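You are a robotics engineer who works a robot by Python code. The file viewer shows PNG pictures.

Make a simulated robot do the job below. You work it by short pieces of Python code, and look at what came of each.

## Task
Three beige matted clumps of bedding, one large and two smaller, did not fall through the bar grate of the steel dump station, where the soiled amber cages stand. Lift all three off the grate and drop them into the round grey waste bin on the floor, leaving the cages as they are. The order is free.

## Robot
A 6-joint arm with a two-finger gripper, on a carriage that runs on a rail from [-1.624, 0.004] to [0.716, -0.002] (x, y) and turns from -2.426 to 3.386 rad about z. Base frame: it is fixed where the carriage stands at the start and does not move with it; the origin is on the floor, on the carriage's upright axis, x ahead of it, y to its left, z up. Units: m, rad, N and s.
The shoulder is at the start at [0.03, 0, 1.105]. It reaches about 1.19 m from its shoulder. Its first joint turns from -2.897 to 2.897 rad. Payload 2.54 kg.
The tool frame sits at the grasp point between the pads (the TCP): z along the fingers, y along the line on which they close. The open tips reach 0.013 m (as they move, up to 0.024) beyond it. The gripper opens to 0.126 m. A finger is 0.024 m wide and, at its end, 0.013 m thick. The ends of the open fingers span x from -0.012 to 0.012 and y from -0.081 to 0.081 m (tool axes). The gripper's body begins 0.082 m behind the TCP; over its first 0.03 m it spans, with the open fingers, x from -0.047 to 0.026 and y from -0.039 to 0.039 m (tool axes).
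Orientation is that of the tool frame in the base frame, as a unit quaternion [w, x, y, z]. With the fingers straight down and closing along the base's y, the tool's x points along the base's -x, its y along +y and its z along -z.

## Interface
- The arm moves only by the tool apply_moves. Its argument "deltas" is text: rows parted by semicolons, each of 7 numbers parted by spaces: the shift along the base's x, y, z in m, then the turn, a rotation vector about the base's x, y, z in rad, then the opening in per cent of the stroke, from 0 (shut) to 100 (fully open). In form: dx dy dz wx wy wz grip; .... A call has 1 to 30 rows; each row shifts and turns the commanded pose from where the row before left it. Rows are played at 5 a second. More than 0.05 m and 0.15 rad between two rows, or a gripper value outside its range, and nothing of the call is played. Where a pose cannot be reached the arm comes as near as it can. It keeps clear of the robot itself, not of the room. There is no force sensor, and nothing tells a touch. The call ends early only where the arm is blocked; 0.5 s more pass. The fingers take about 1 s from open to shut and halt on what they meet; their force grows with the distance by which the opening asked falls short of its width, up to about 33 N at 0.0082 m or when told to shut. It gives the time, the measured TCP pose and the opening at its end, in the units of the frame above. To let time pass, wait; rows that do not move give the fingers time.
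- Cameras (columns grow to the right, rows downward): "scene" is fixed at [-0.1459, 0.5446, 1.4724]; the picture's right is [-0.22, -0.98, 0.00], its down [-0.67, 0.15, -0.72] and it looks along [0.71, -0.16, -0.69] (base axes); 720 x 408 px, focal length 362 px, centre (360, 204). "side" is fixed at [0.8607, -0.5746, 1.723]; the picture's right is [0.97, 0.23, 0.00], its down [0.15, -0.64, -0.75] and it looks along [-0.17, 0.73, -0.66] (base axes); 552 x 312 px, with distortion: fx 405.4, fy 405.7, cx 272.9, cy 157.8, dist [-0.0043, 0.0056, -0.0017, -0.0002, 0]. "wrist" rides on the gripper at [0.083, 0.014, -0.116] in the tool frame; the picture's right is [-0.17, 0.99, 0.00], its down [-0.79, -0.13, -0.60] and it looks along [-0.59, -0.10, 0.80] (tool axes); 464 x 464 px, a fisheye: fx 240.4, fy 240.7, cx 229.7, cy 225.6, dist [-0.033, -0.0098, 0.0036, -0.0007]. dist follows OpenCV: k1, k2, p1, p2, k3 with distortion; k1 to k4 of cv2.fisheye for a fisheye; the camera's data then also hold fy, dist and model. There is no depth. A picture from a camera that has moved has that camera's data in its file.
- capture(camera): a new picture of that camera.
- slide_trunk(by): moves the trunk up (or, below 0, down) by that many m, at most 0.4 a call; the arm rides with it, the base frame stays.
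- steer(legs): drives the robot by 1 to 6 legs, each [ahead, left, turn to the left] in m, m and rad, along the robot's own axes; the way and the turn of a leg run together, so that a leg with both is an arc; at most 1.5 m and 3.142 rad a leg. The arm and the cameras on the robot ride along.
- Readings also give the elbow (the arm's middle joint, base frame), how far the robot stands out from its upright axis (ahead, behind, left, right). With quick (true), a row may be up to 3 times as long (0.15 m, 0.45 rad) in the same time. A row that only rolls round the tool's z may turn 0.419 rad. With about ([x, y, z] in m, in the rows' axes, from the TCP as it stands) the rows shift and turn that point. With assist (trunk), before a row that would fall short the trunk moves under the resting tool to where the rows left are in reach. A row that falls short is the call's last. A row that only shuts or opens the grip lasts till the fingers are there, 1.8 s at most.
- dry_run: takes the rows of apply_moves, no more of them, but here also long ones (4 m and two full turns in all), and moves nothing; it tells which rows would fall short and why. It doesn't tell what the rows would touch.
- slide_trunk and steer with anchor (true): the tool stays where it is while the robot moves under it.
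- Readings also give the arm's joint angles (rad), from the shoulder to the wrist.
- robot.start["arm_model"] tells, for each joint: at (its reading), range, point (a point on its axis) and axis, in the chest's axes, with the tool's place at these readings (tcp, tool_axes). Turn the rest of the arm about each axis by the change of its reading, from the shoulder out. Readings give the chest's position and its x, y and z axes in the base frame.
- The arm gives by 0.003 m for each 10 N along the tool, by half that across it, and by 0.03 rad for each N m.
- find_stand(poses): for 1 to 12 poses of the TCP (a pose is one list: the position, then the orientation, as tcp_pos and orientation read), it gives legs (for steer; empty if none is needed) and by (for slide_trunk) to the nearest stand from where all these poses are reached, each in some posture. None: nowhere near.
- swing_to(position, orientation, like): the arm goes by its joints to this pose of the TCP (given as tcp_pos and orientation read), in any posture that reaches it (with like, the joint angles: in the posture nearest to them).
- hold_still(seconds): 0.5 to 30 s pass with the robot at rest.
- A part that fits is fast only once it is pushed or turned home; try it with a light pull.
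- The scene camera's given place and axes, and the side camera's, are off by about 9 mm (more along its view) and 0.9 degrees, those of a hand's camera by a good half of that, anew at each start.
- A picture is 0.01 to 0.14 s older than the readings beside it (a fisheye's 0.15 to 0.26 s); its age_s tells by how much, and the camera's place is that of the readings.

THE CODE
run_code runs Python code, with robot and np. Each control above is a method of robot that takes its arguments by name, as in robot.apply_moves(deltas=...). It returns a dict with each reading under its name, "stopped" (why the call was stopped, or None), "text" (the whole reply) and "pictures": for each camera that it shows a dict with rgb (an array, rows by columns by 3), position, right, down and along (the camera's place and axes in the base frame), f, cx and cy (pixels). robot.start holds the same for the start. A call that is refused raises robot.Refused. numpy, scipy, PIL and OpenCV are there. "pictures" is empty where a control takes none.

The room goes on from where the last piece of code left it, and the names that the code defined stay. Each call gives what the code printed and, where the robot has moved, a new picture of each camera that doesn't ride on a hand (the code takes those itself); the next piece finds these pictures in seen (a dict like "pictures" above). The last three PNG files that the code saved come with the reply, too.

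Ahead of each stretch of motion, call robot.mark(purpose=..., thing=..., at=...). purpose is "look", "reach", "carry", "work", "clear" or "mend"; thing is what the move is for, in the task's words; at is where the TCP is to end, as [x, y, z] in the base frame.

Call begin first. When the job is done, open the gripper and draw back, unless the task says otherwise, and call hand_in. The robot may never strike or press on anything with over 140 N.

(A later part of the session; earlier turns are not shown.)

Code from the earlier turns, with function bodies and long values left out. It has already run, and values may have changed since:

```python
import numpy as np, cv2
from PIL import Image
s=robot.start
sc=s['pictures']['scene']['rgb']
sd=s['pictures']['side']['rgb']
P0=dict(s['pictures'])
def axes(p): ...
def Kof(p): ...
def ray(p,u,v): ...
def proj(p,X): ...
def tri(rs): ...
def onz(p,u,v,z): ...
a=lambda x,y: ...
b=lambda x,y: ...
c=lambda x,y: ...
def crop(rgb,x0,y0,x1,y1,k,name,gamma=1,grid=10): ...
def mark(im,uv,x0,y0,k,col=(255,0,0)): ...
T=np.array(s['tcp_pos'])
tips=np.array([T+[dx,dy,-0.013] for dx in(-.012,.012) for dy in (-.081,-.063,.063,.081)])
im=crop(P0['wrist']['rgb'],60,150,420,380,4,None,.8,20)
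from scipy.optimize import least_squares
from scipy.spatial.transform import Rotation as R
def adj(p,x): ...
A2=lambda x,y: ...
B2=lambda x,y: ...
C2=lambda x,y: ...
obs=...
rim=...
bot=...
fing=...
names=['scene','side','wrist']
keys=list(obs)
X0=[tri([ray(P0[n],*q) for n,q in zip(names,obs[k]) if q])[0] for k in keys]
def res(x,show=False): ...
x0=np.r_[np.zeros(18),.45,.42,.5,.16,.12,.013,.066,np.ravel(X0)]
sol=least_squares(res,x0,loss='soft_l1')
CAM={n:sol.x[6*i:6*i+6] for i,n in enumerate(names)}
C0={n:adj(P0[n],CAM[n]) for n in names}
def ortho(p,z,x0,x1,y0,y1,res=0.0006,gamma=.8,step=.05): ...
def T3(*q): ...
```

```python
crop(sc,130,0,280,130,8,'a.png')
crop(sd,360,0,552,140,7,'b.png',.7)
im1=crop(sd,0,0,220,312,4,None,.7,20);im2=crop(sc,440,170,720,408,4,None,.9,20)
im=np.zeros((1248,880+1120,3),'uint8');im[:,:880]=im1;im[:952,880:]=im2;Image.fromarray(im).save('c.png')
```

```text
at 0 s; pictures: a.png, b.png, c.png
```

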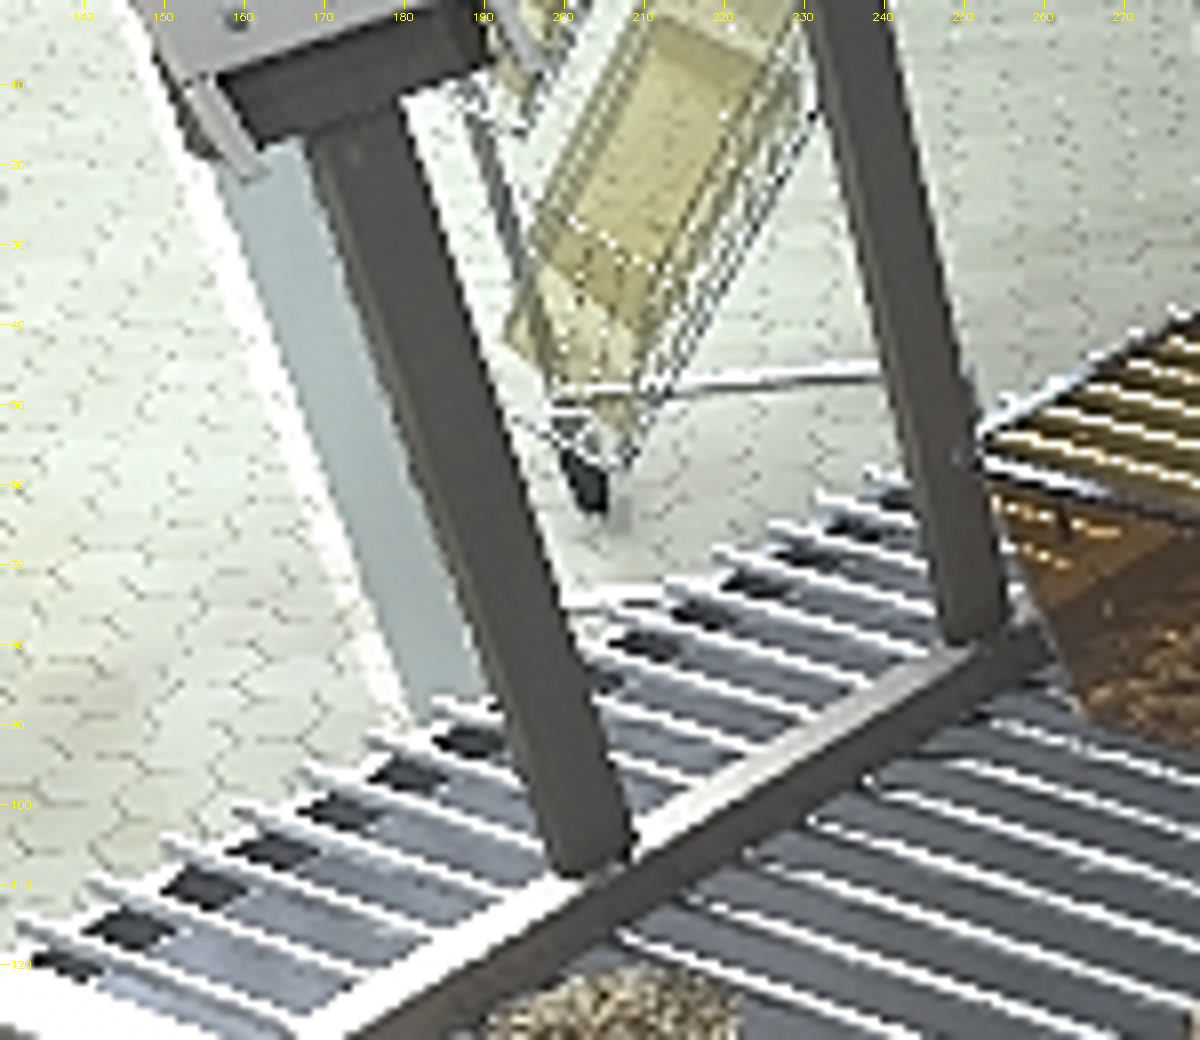

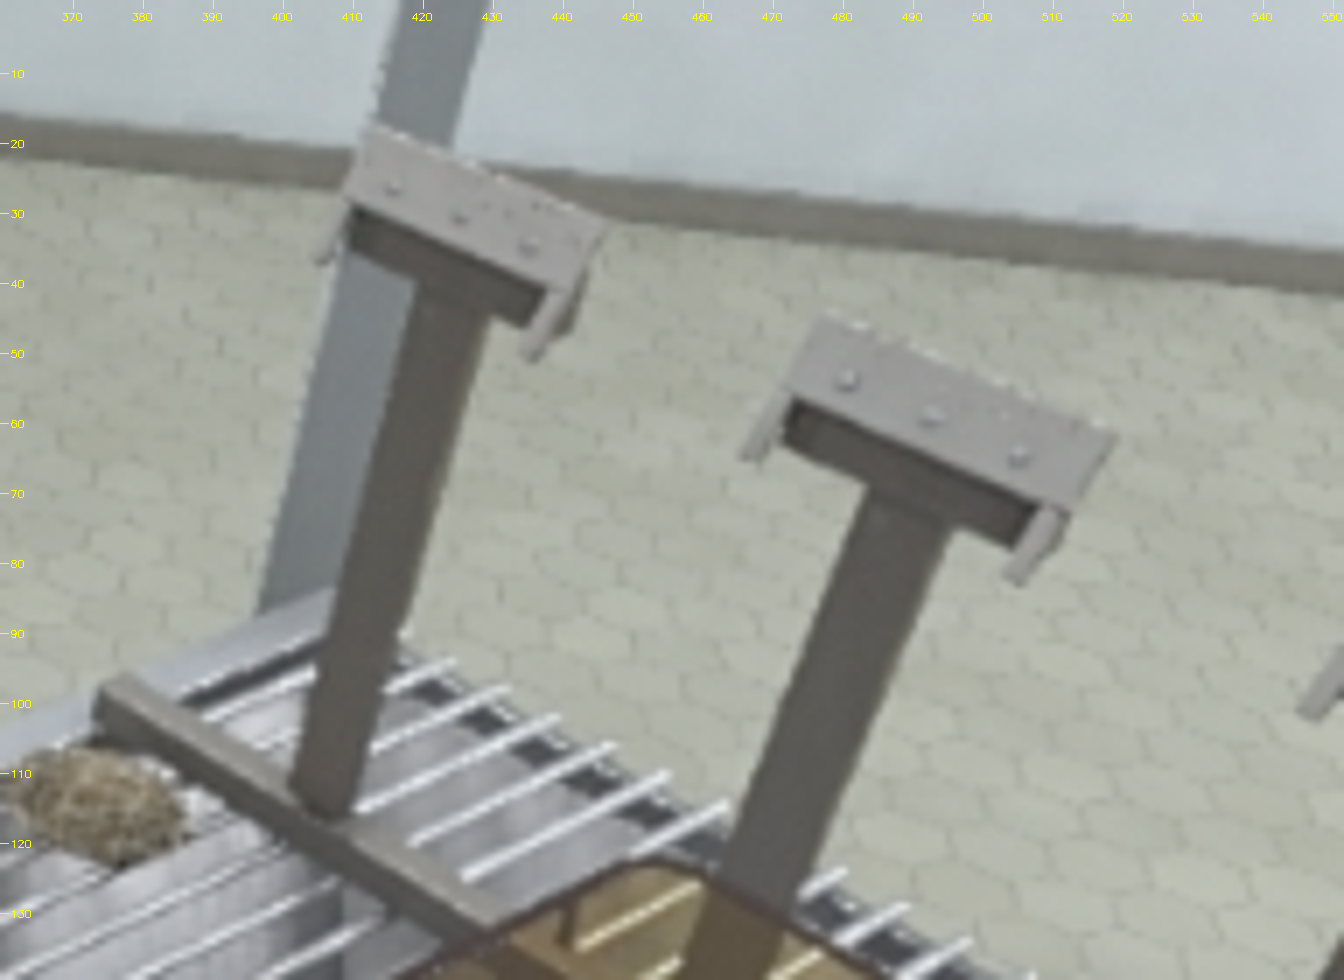

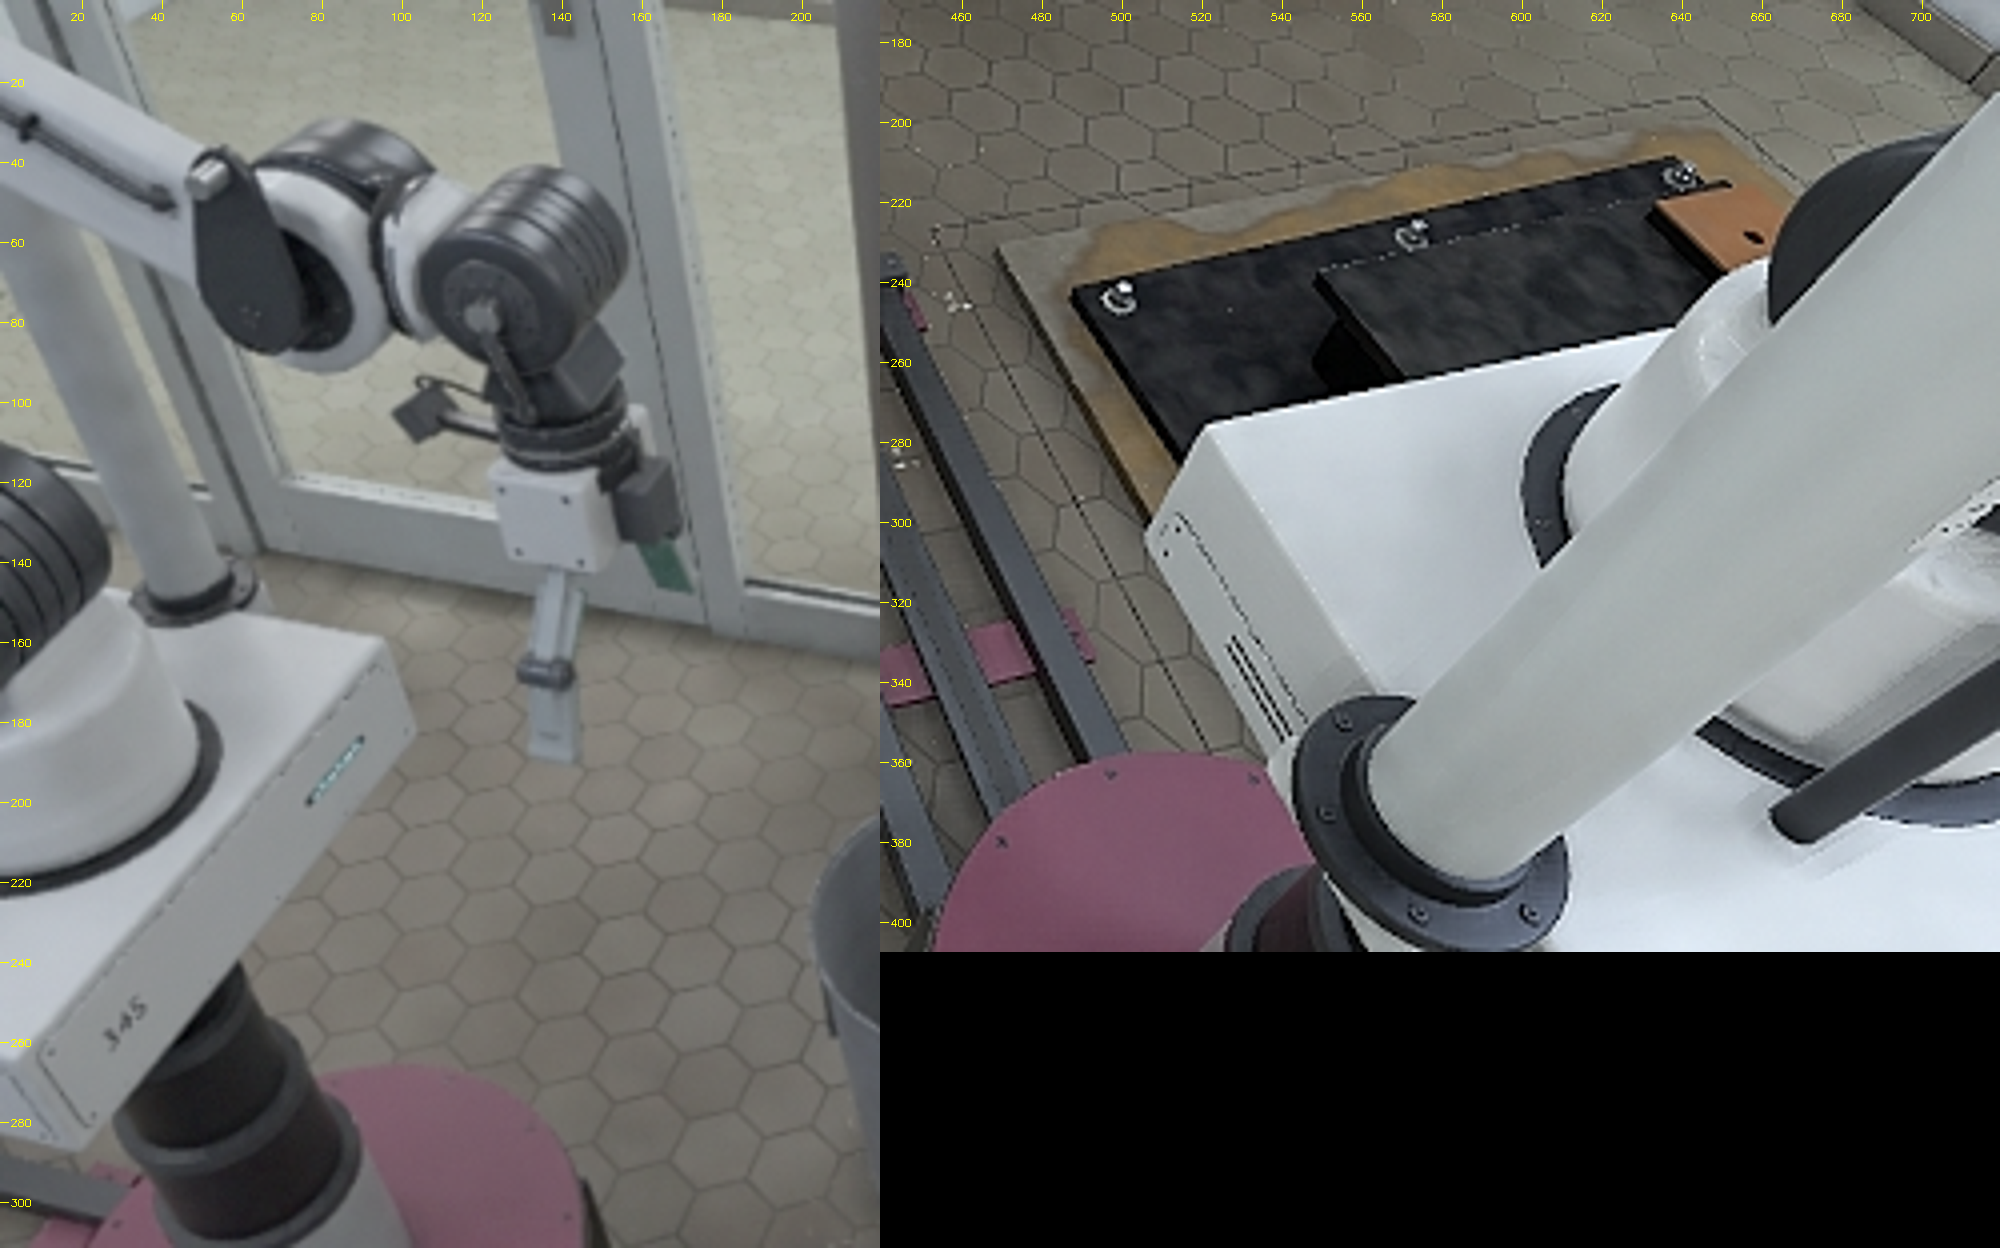

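```python
print('deck corner',T3((521,276),(95,159)))
print('deck corner low',T3((506.5,304),(103,183)))
print('mast',T3((584,372),(48,145)))
print('head L low',T3((160.5,21.5),(406,37)),'head R low',T3((196,8),(436,50.5)),'plate L',T3((152,9.5),(408.5,27.5)),'bolt',T3((159,2),(415.7,26.5)))
print(onz(C0['side'],5,258,.925))
def ori(yaw,tilt=0,roll=0):
    # yaw: heading of the tool's -x; tilt>0: fingers point forward along heading
    return R.from_rotvec([0,0,yaw])*R.from_rotvec([0,-tilt,0])*R.from_rotvec([roll,0,0])*R.from_quat([0,1,0,0])
def q4(r): x,y,z,w_=r.as_quat();return [float(w_),float(x),float(y),float(z)]
def rq(q): return R.from_quat([q[1],q[2],q[3],q[0]])
yb=np.radians(48)
poses=[[.885,.505,.81]+q4(ori(yb)),[.77,.609,.81]+q4(ori(yb)),[.9525,.815,.81]+q4(ori(yb)),[.9525,.815,.95]+q4(ori(yb)),[.524,.427,.6]+q4(ori(yb)),[.524,.427,.9]+q4(ori(yb))]
print(robot.find_stand(poses=poses))
print(s['text'])
```

```text
deck corner (array([0.149 , 0.1883, 0.9307]), [0.0003, 0.0003])
deck corner low (array([0.1492, 0.1856, 0.8342]), [0.0005, 0.0005])
mast (array([-0.018 ,  0.1982,  0.9424]), [0.0045, 0.0045])
head L low (array([1.0108, 0.8436, 1.1252]), [0.0, 0.0]) head R low (array([1.1058, 0.7585, 1.1267]), [0.0003, 0.0003]) plate L (array([1.0127, 0.8543, 1.1554]), [0.0002, 0.0002]) bolt (array([1.0332, 0.8358, 1.1678]), [0.0007, 0.0007])
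[ 0.136  -0.1715  0.925 ]
{'stopped': None, 'text': 'legs: [[0.7194, -0.0018, 0.0], [0.0, 0.0, 1.571]]\nby: -0.3', 'legs': [[0.7194, -0.0018, 0.0], [0.0, 0.0, 1.571]], 'by': -0.3, 'pictures': {}}
time_s: 0.0
tcp_pos: [0.4518, 0.0281, 1.1144]
orientation: [0.0, -0.001, 1.0, 0.0]
gripper_width: 0.1249
joint angles: [-0.066, -0.087, 0.0, 2.075, 0.0, 1.571, 0.066]
elbow: [-0.0081, -0.0051, 1.5493]
trunk travel left (down, up): [-0.325, 0.165]
robot x, y, heading: [-0.0011, 0.0012, -0.002]
stands out: [0.947, 1.854, 0.351, 0.238]
chest position: [0.0011, -0.001, 1.1036]
chest axes: [[1.0, 0.0, 0.0], [0.0, 1.0, 0.0], [0.0, 0.0, 1.0]]
at 0 s; pictures: scene, side
```

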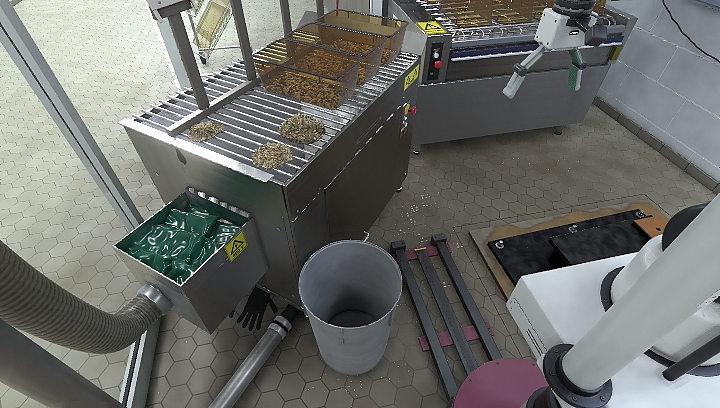

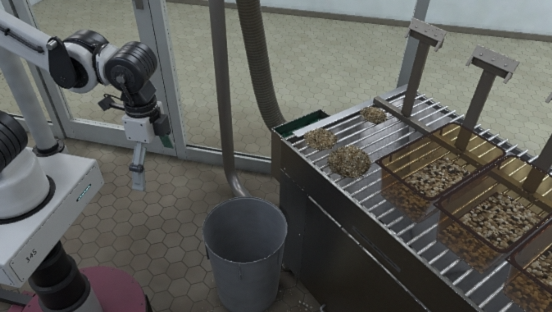

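```python
cur=dict(s)
def fmt(rows): return '; '.join(' '.join(f'{v:.5f}' for v in r) for r in rows)
def test_stand(x,h,dz,poses):
    Rz=R.from_rotvec([0,0,-h]);p=np.array(s['tcp_pos']);r=rq(s['orientation']);rows=[]
    for P,O in poses:
        P2=Rz.apply(np.array(P)-[x,0,dz]);O2=Rz*O
        rows.append(list(P2-p)+list((O2*r.inv()).as_rotvec())+[100]);p,r=P2,O2
    return robot.dry_run(deltas=fmt(rows))['text']
ps=[([.77,.609,.95],ori(yb)),([.77,.609,.81],ori(yb)),([.524,.427,.9],ori(yb)),([.524,.427,.55],ori(yb)),([.885,.505,.81],ori(yb)),([.885,.505,.95],ori(yb)),([.9,.75,.93],ori(yb,.25)),([.9525,.815,.81],ori(yb,.25))]
for st in [(.55,1.1,0),(.55,1.1,-.15),(.55,1.1,-.25),(.65,1.3,-.2)]:
    print(st,test_stand(*st,ps),'\n')
```

```text
(0.55, 1.1, 0) would fall short: row 4, 5 (row 4: joint 3 at its end (1 is at the shoulder); short by 0.31 m and 0.0 rad; another posture of the arm reaches the last pose; with assist the robot looks for a place from which the rows are in reach) 

(0.55, 1.1, -0.15) would fall short: row 4, 5 (row 4: joint 3 at its end (1 is at the shoulder); short by 0.16 m and 0.0 rad; another posture of the arm reaches the last pose; with assist the robot looks for a place from which the rows are in reach) 

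(0.55, 1.1, -0.25) would fall short: row 4, 5 (row 4: joint 3 at its end (1 is at the shoulder); short by 0.061 m and 0.0 rad; another posture of the arm reaches the last pose; with assist the robot looks for a place from which the rows are in reach) 

(0.65, 1.3, -0.2) would fall short: row 4, 5 (row 4: joint 3 at its end (1 is at the shoulder); short by 0.101 m and 0.0 rad; another posture of the arm reaches the last pose; with assist the robot looks for a place from which the rows are in reach)
at 0 s; pictures: scene, side
```

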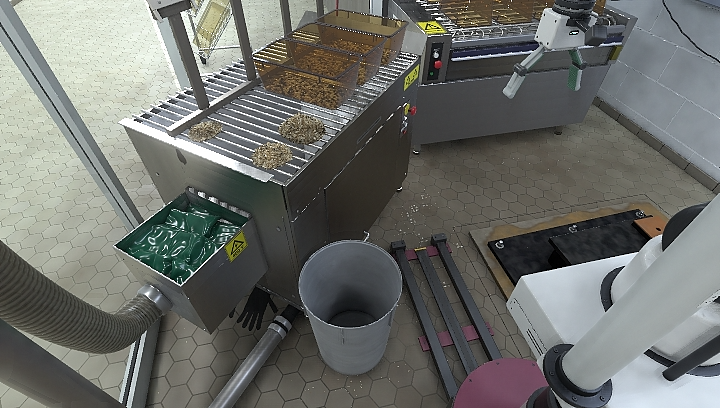

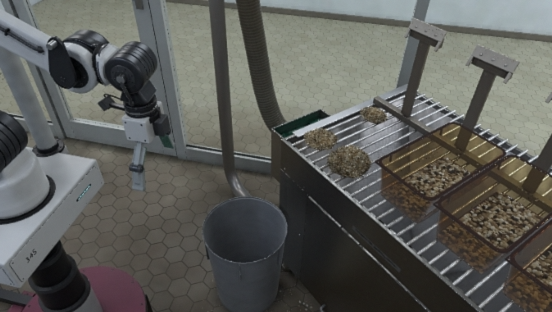

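```python
ps=[([.77,.609,.98],ori(yb)),([.77,.609,.81],ori(yb)),([.524,.427,.9],ori(yb)),([.524,.427,.57],ori(yb)),([.885,.505,.81],ori(yb)),([.885,.505,.95],ori(yb)),([.89,.745,.95],ori(yb,.25)),([.9525,.815,.81],ori(yb,.25))]
for st in [(.5,1.1,-.3),(.55,1.1,-.3),(.6,1.1,-.3),(.65,1.2,-.3)]:
    print(st,test_stand(*st,ps),'\n')
```

```text
(0.5, 1.1, -0.3) every row is in reach 

(0.55, 1.1, -0.3) every row is in reach 

(0.6, 1.1, -0.3) every row is in reach 

(0.65, 1.2, -0.3) every row is in reach
at 0 s; pictures: scene, side
```

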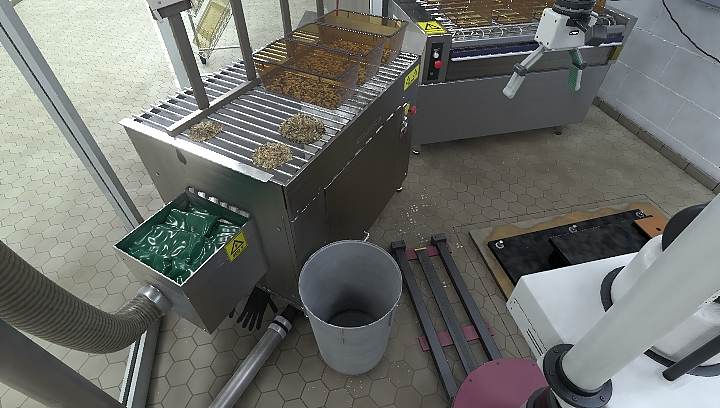

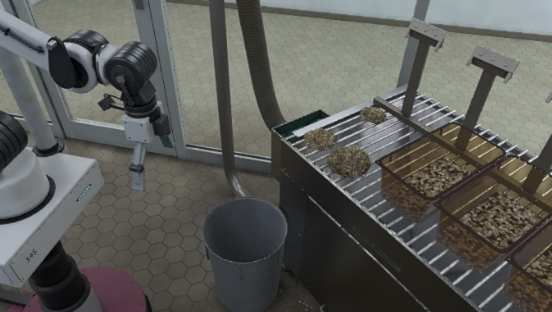

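```python
robot.mark(purpose='reach',thing='nearer smaller clump of bedding',at=[.77,.609,.82])
cur=robot.steer(legs=[[.55,0,0],[0,0,1.1]]);print(cur['text'])
W=[]
def wcap(name='c.png',k=2):
    r=robot.capture(camera='wrist');p=r['pictures']['wrist'];W.append(p)
    if name: Image.fromarray(p['rgb']).resize((464*k,464*k),Image.BICUBIC).save(name)
    return p
p=wcap(k=3)
```

```text
time_s: 6.1
tcp_pos: [0.7362, 0.4151, 1.115]
orientation: [0.0, -0.528, 0.849, 0.0]
gripper_width: 0.1249
joint angles: [-0.066, -0.087, 0.0, 2.075, 0.0, 1.571, 0.066]
elbow: [0.559, -0.0095, 1.5468]
trunk travel left (down, up): [-0.325, 0.165]
robot x, y, heading: [0.563, 0.0007, 1.115]
stands out: [0.498, 1.177, 2.228, 0.403]
chest position: [0.5614, -0.0011, 1.1051]
chest axes: [[0.4409, 0.8976, 0.0], [-0.8976, 0.4409, 0.0], [0.0, 0.0, 1.0]]
at 6 s; pictures: scene, side, c.png
```

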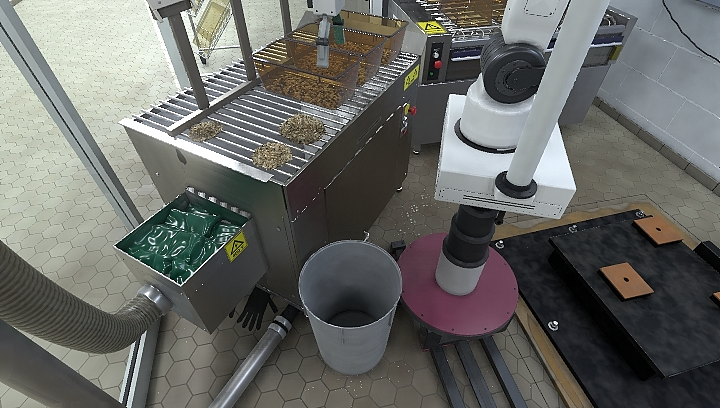

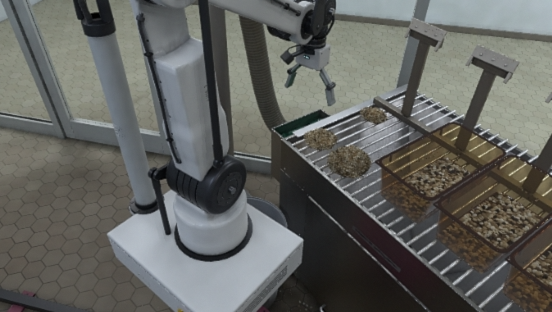

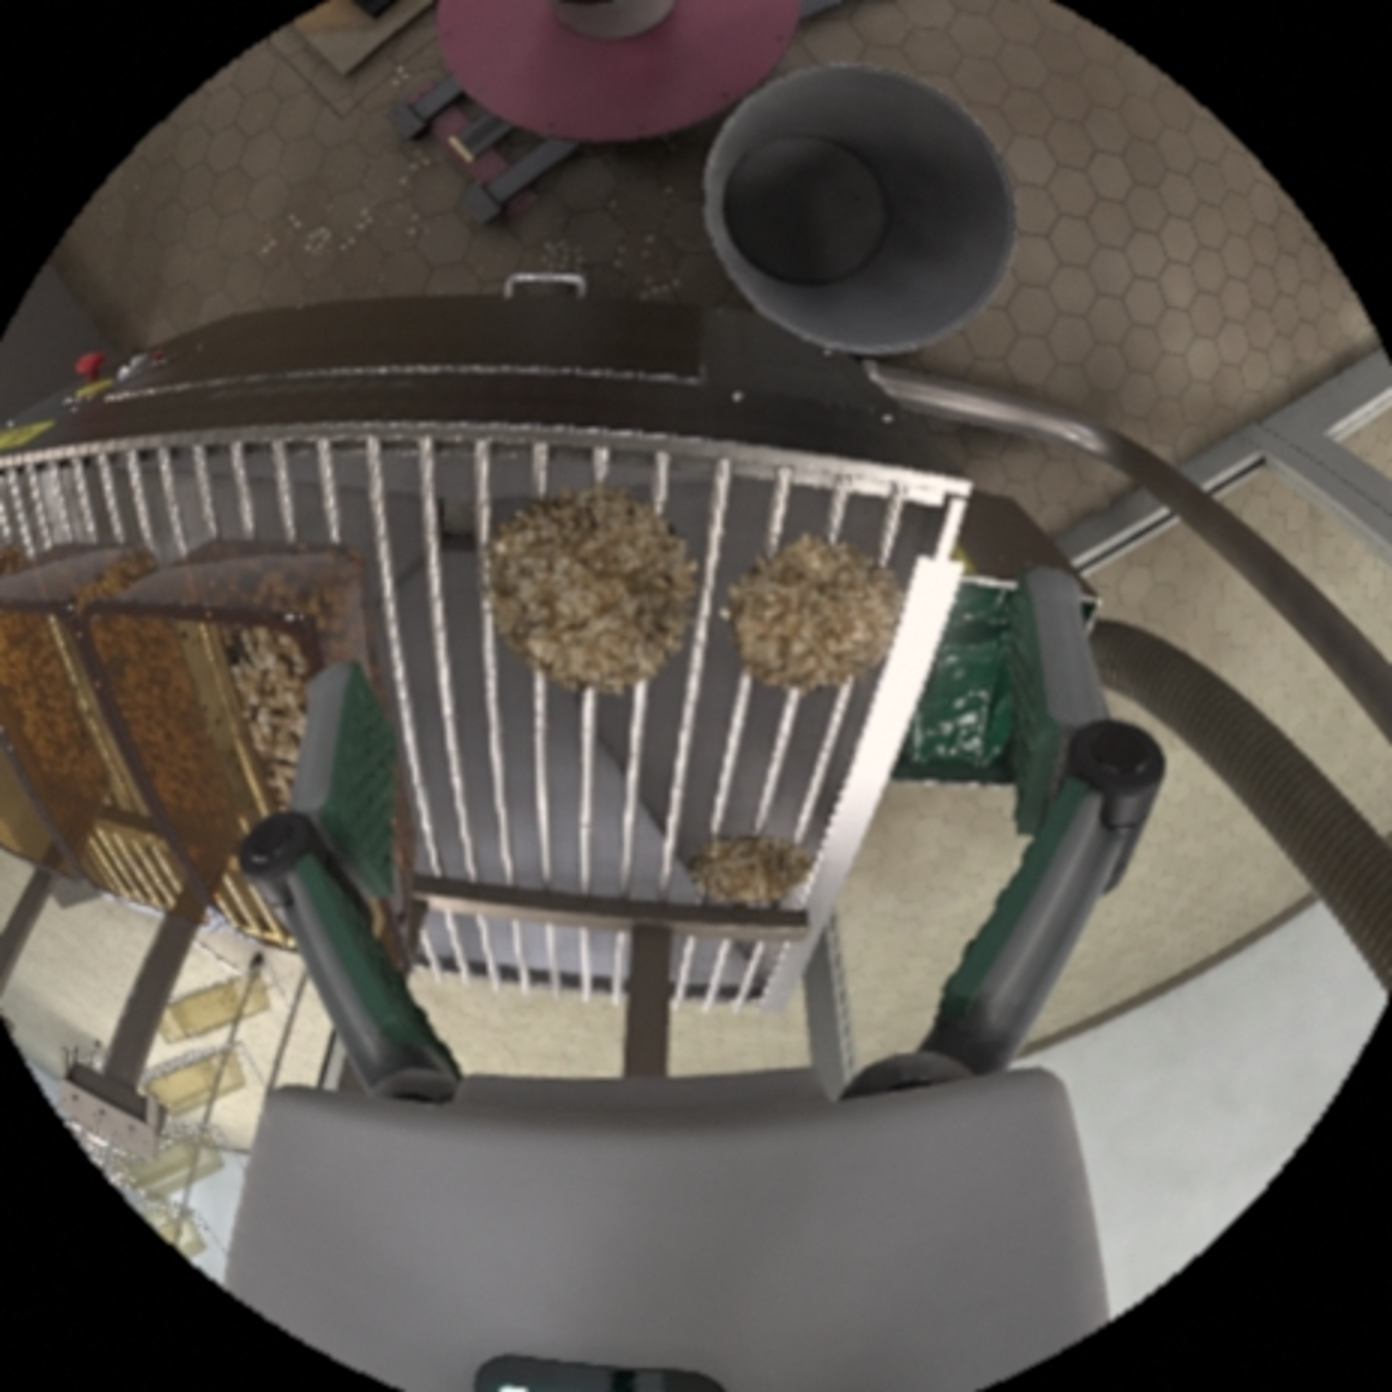

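```python
pw=adj(W[-1],CAM['wrist'])
Image.fromarray(ortho(pw,.803,.58,1.2,.33,1.0)).save('a.png')
c3=lambda x,y:(x/3-.5,y/3-.5)
for k,u in dict(corner=(970,484),lipcorner=(962,564),lip2=(920,558),yellow=(461,149),screw2=(738,397),doorc=(702,380)).items():
    j=keys.index(k);X=sol.x[25+3*j:28+3*j];print(k,X,proj(pw,X)[0]-c3(*u))
T1=np.array(cur['tcp_pos']);R1=rq(cur['orientation'])
tl=np.array([[dx,dy,0.0053] for dx in(-.011,.011) for dy in (-.079,-.069,.069,.079)])
im=crop(seen['scene']['rgb'],290,0,380,90,10,None);mark(im,proj(C0['scene'],T1+R1.apply(tl)),290,0,10)
im2=crop(seen['side']['rgb'],265,30,355,120,10,None,.7);mark(im2,proj(C0['side'],T1+R1.apply(tl)),265,30,10);Image.fromarray(np.hstack([im,im2])).save('b.png')
crop(W[-1]['rgb'],140,130,340,320,6,'c.png')
```

```text
corner [0.632  0.5815 0.8018] [-1.424  -0.0771]
lipcorner [0.6612 0.6335 0.801 ] [-0.8351 -0.2904]
lip2 [0.6845 0.6103 0.8032] [-0.6157 -0.8359]
yellow [ 0.9041 -0.0064  0.0206] [-1.569   0.8162]
screw2 [0.7395 0.4776 0.678 ] [-1.7785 -1.6933]
doorc [0.7629 0.4603 0.6506] [-2.4611  1.0554]
at 6 s; pictures: a.png, b.png, c.png
```

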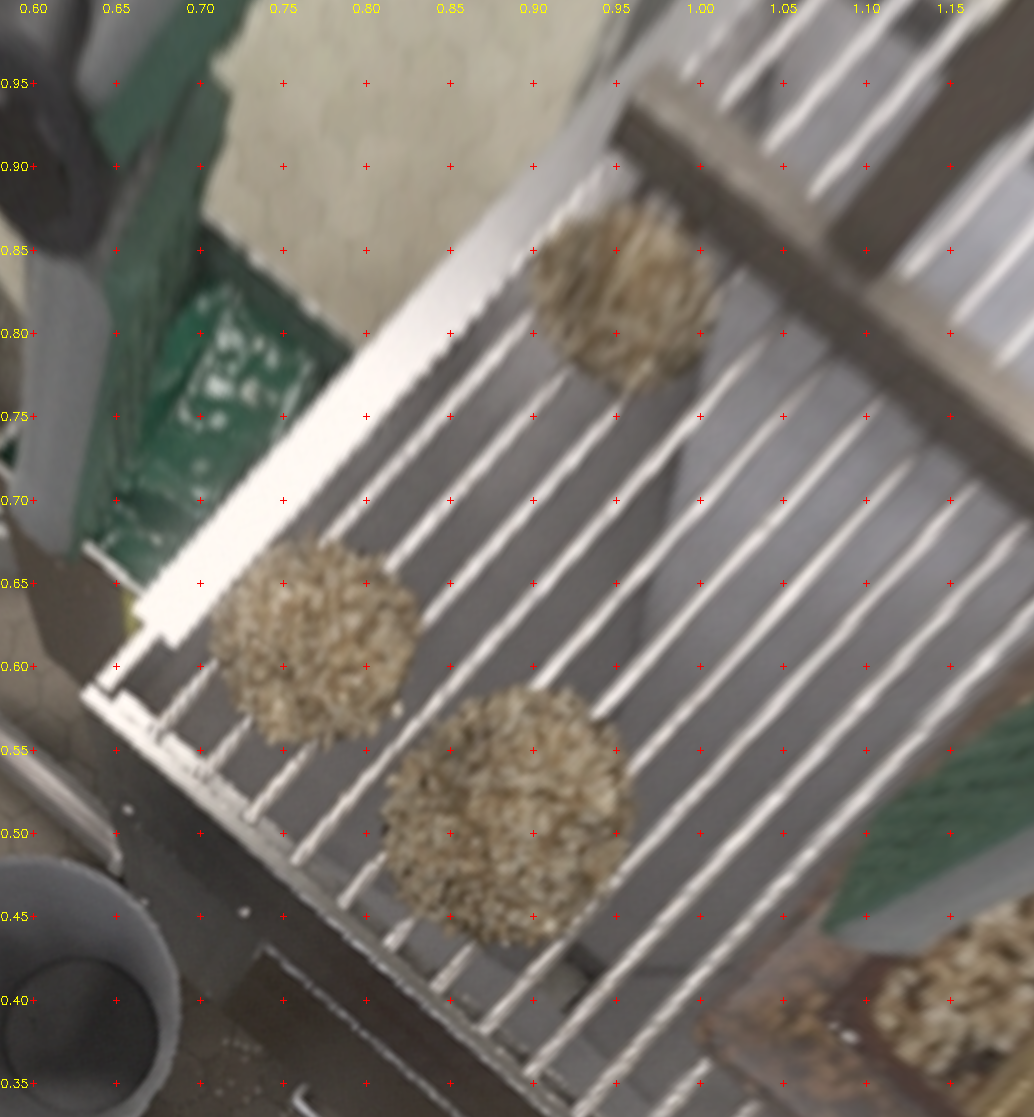

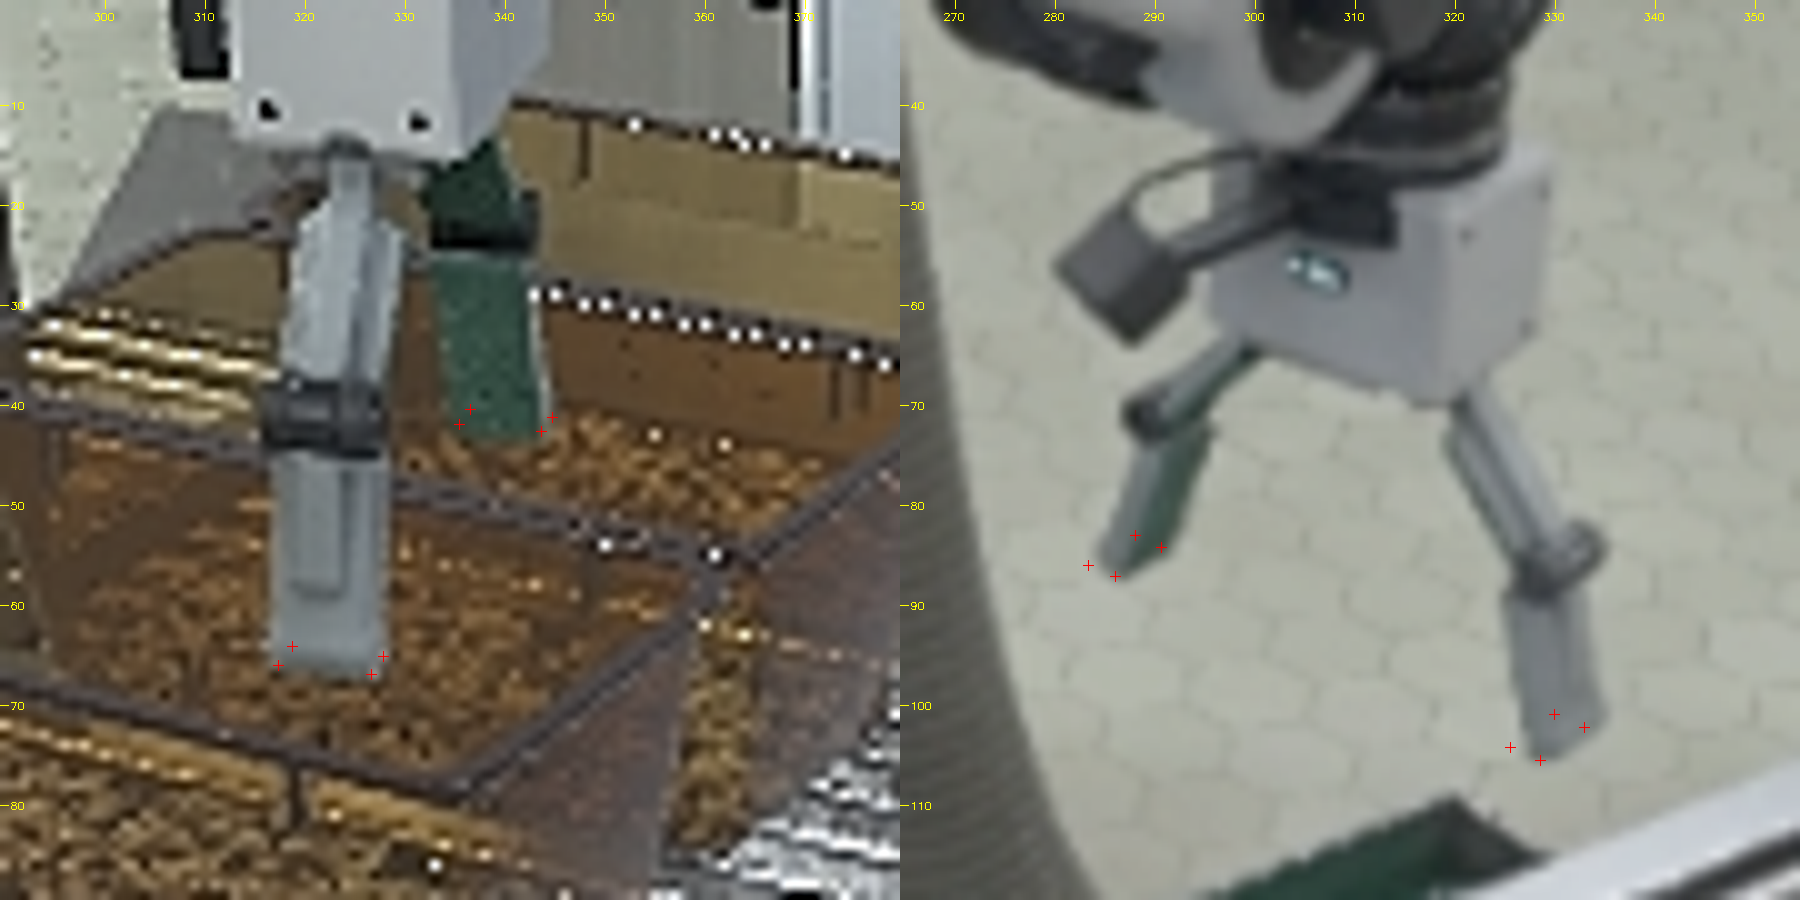

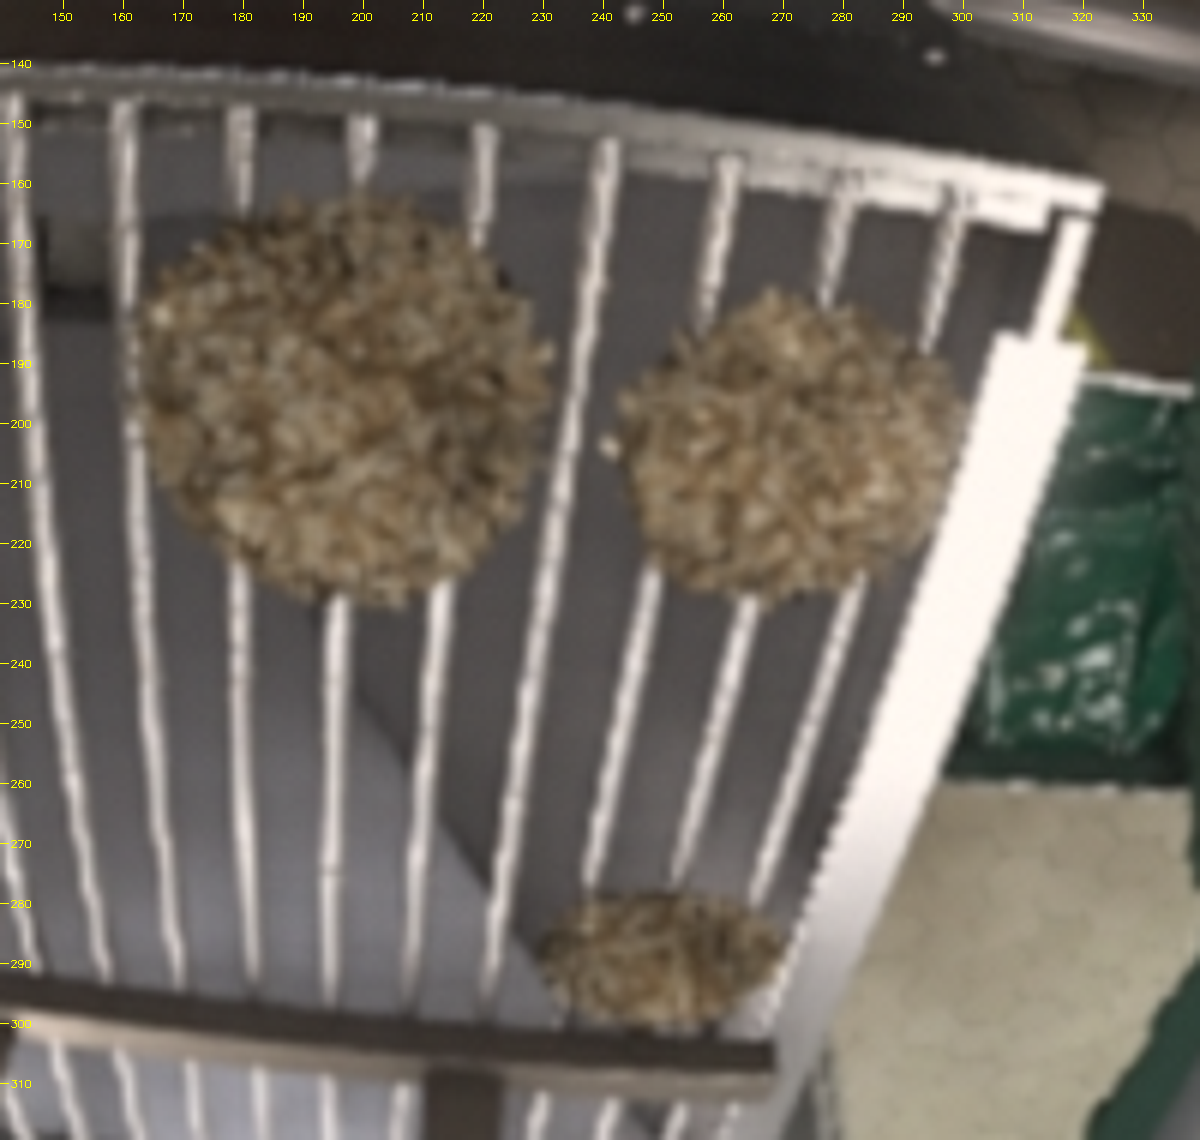

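```python
from scipy.spatial.transform import Slerp
from scipy.interpolate import CubicSpline, PchipInterpolator
grip=100
def plan(wps,g=None,v=.04,ease=True,minn=2):
    """smooth rows through waypoints [(pos,Rotation)]; g: opening at the end (blended on the way)"""
    p0=np.array(cur['tcp_pos']);r0=rq(cur['orientation'])
    Ps=np.array([p0]+[w_[0] for w_ in wps],float);Rs=R.concatenate([r0]+[w_[1] for w_ in wps])
    seg=[max(np.linalg.norm(Ps[i+1]-Ps[i]),(Rs[i+1]*Rs[i].inv()).magnitude()/3,1e-4) for i in range(len(Ps)-1)]
    t=np.r_[0,np.cumsum(seg)];f=PchipInterpolator(t,Ps) if len(t)>2 else (lambda u:Ps[0]+np.outer(u/t[-1],Ps[1]-Ps[0]))
    sl=Slerp(t,Rs);n=max(minn,int(np.ceil(t[-1]/v))+(2 if ease else 0))
    while True:
        wt=np.ones(n)
        if ease and n>=4: wt[0]=wt[-1]=.35;wt[1]=wt[-2]=.75
        u=np.clip(np.r_[0,np.cumsum(wt)]/wt.sum()*t[-1],0,t[-1]);P=f(u);Q=sl(u)
        dp=np.diff(P,axis=0);dr=(Q[1:]*Q[:-1].inv()).as_rotvec()
        if np.linalg.norm(dp,axis=1).max()<.049 and np.linalg.norm(dr,axis=1).max()<.145:break
        n+=1
    gs=np.full(n,grip) if g is None else np.full(n,g)
    return np.c_[dp,dr,gs]
def brief(r): print({k:r.get(k) for k in('stopped','time_s','tcp_pos','orientation','gripper_width','joint angles','trunk travel left (down, up)')})
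def go(wps,g=None,**k):
    global cur,grip
    rows=plan(wps,g,**k);d=robot.dry_run(deltas=fmt(rows))['text']
    if 'every row is in reach' not in d: print('NOT PLAYED',d);return False
    cur=robot.apply_moves(deltas=fmt(rows));grip=rows[-1,6];brief(cur);return cur['stopped'] is None
def setgrip(g):
    global cur,grip
    cur=robot.apply_moves(deltas=f'0 0 0 0 0 0 {g}');grip=g;brief(cur)
yb=np.radians(48.5)
go([([.769,.612,.90],ori(yb))])
p=wcap(k=3)
Image.fromarray(ortho(adj(p,CAM['wrist']),.803,.62,1.05,.4,.8,res=.0004)).save('a.png')
```

```text
{'stopped': None, 'time_s': 8.6, 'tcp_pos': [0.7692, 0.6132, 0.9011], 'orientation': [0.002, -0.412, 0.911, -0.001], 'gripper_width': 0.1246, 'joint angles': [-0.138, 0.639, 0.0, 2.484, -0.003, 1.571, 0.405], 'trunk travel left (down, up)': [-0.325, 0.165]}
at 9 s; pictures: scene, side, c.png, a.png
```

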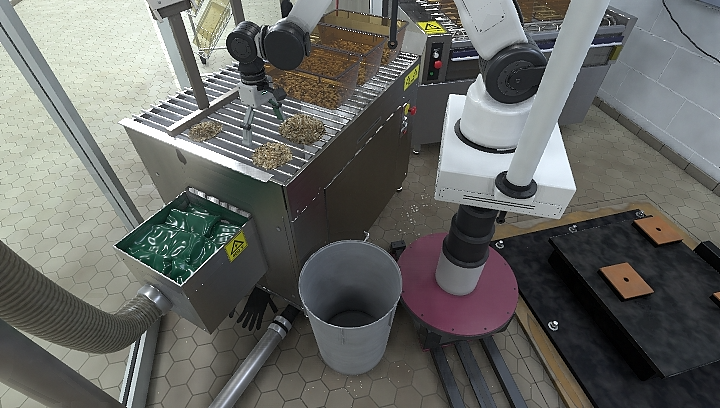

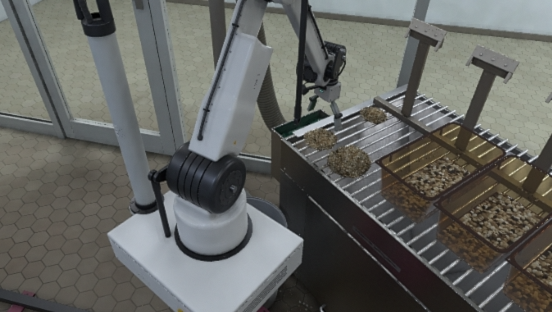

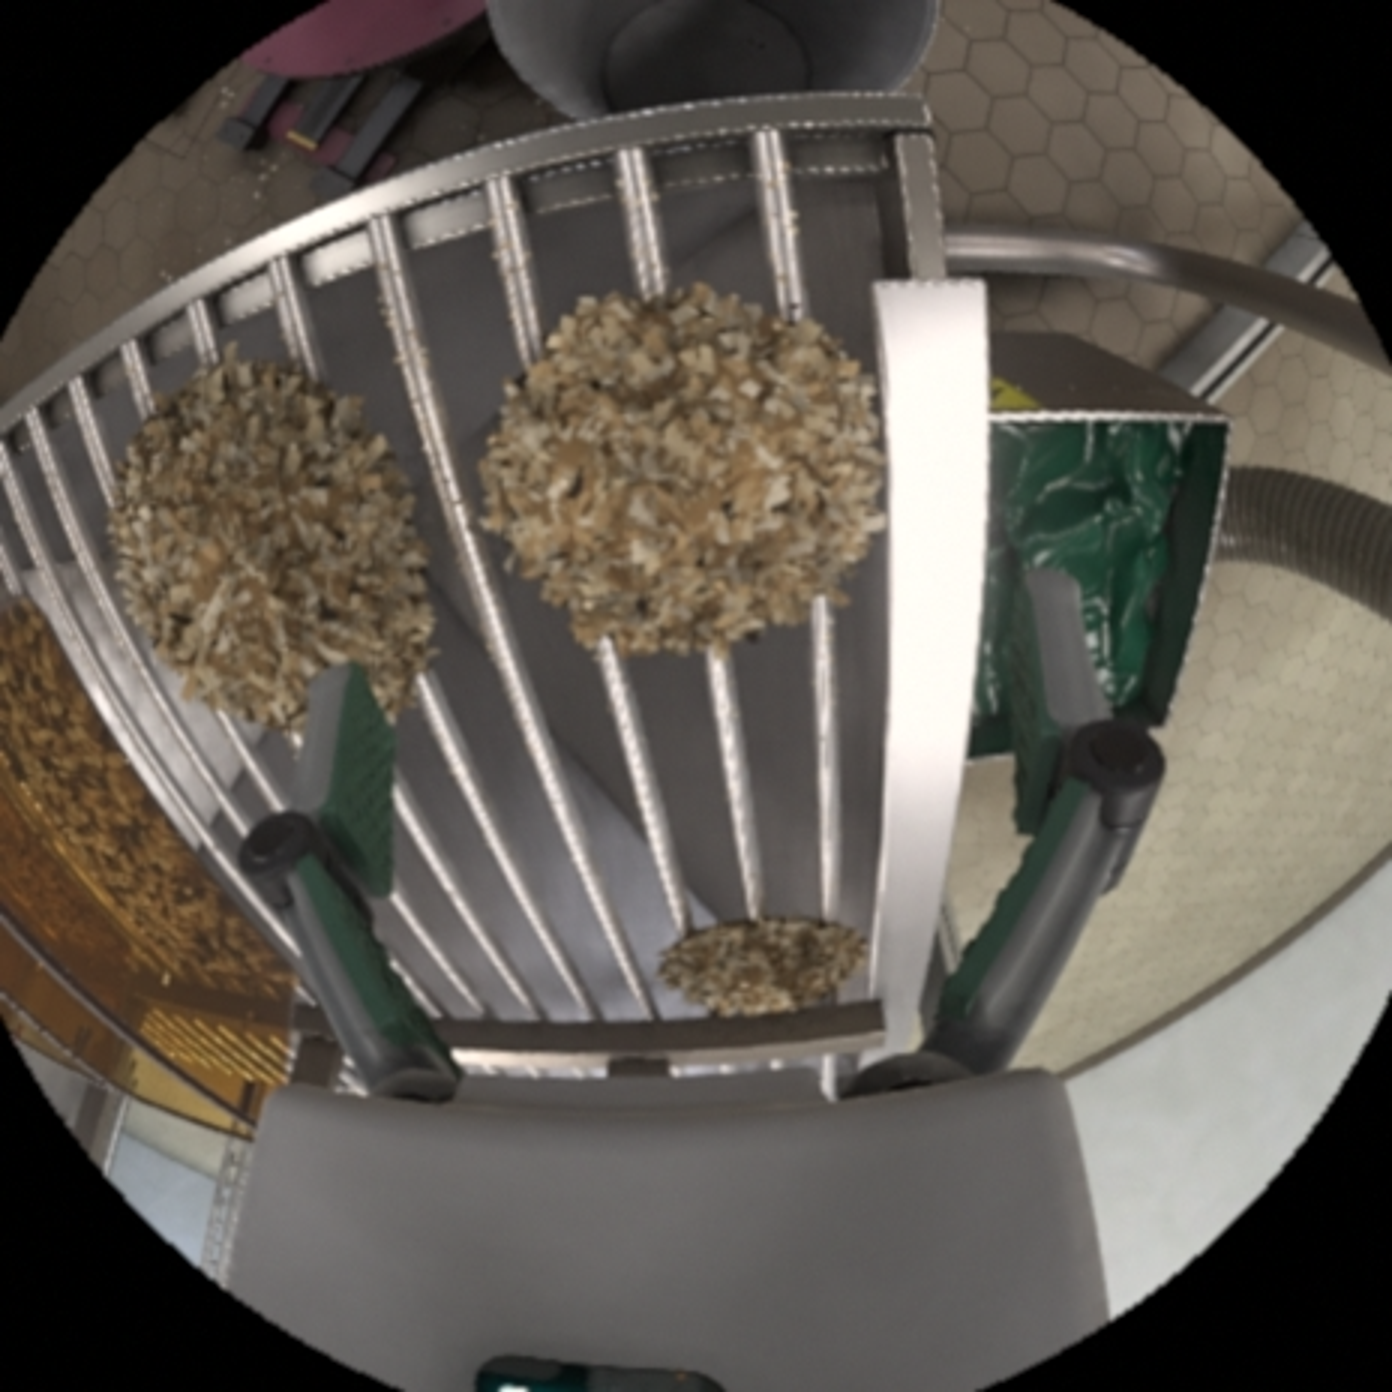

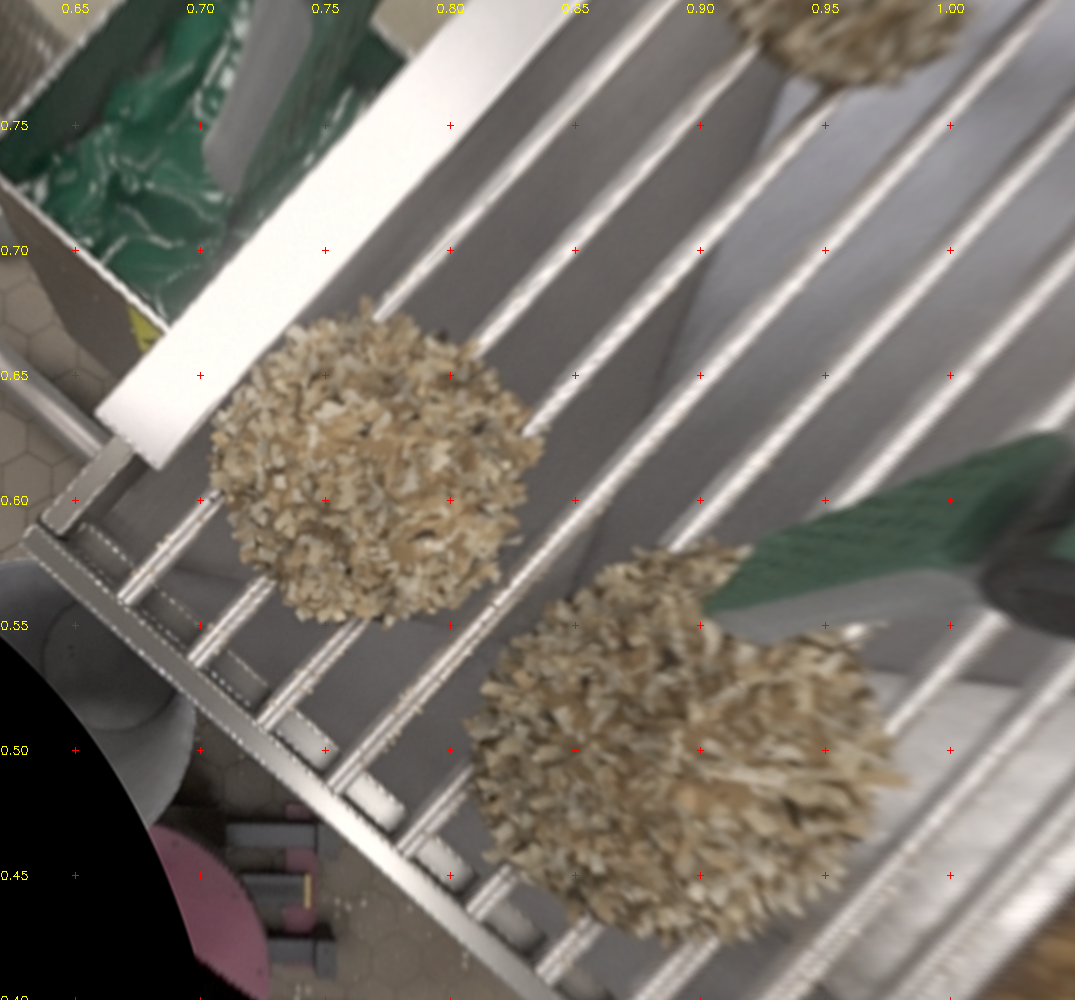

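```python
go([([.769,.611,.823],ori(yb))],v=.025)
p=wcap(k=3)
im=crop(robot.capture(camera='scene')['pictures']['scene']['rgb'],220,100,340,200,10,'a.png')
```

```text
{'stopped': None, 'time_s': 10.2, 'tcp_pos': [0.7686, 0.61, 0.8198], 'orientation': [-0.001, -0.409, 0.912, 0.002], 'gripper_width': 0.1246, 'joint angles': [-0.134, 0.792, 0.0, 2.644, 0.005, 1.571, 0.403], 'trunk travel left (down, up)': [-0.325, 0.165]}
at 10 s; pictures: scene, side, c.png, a.png
```

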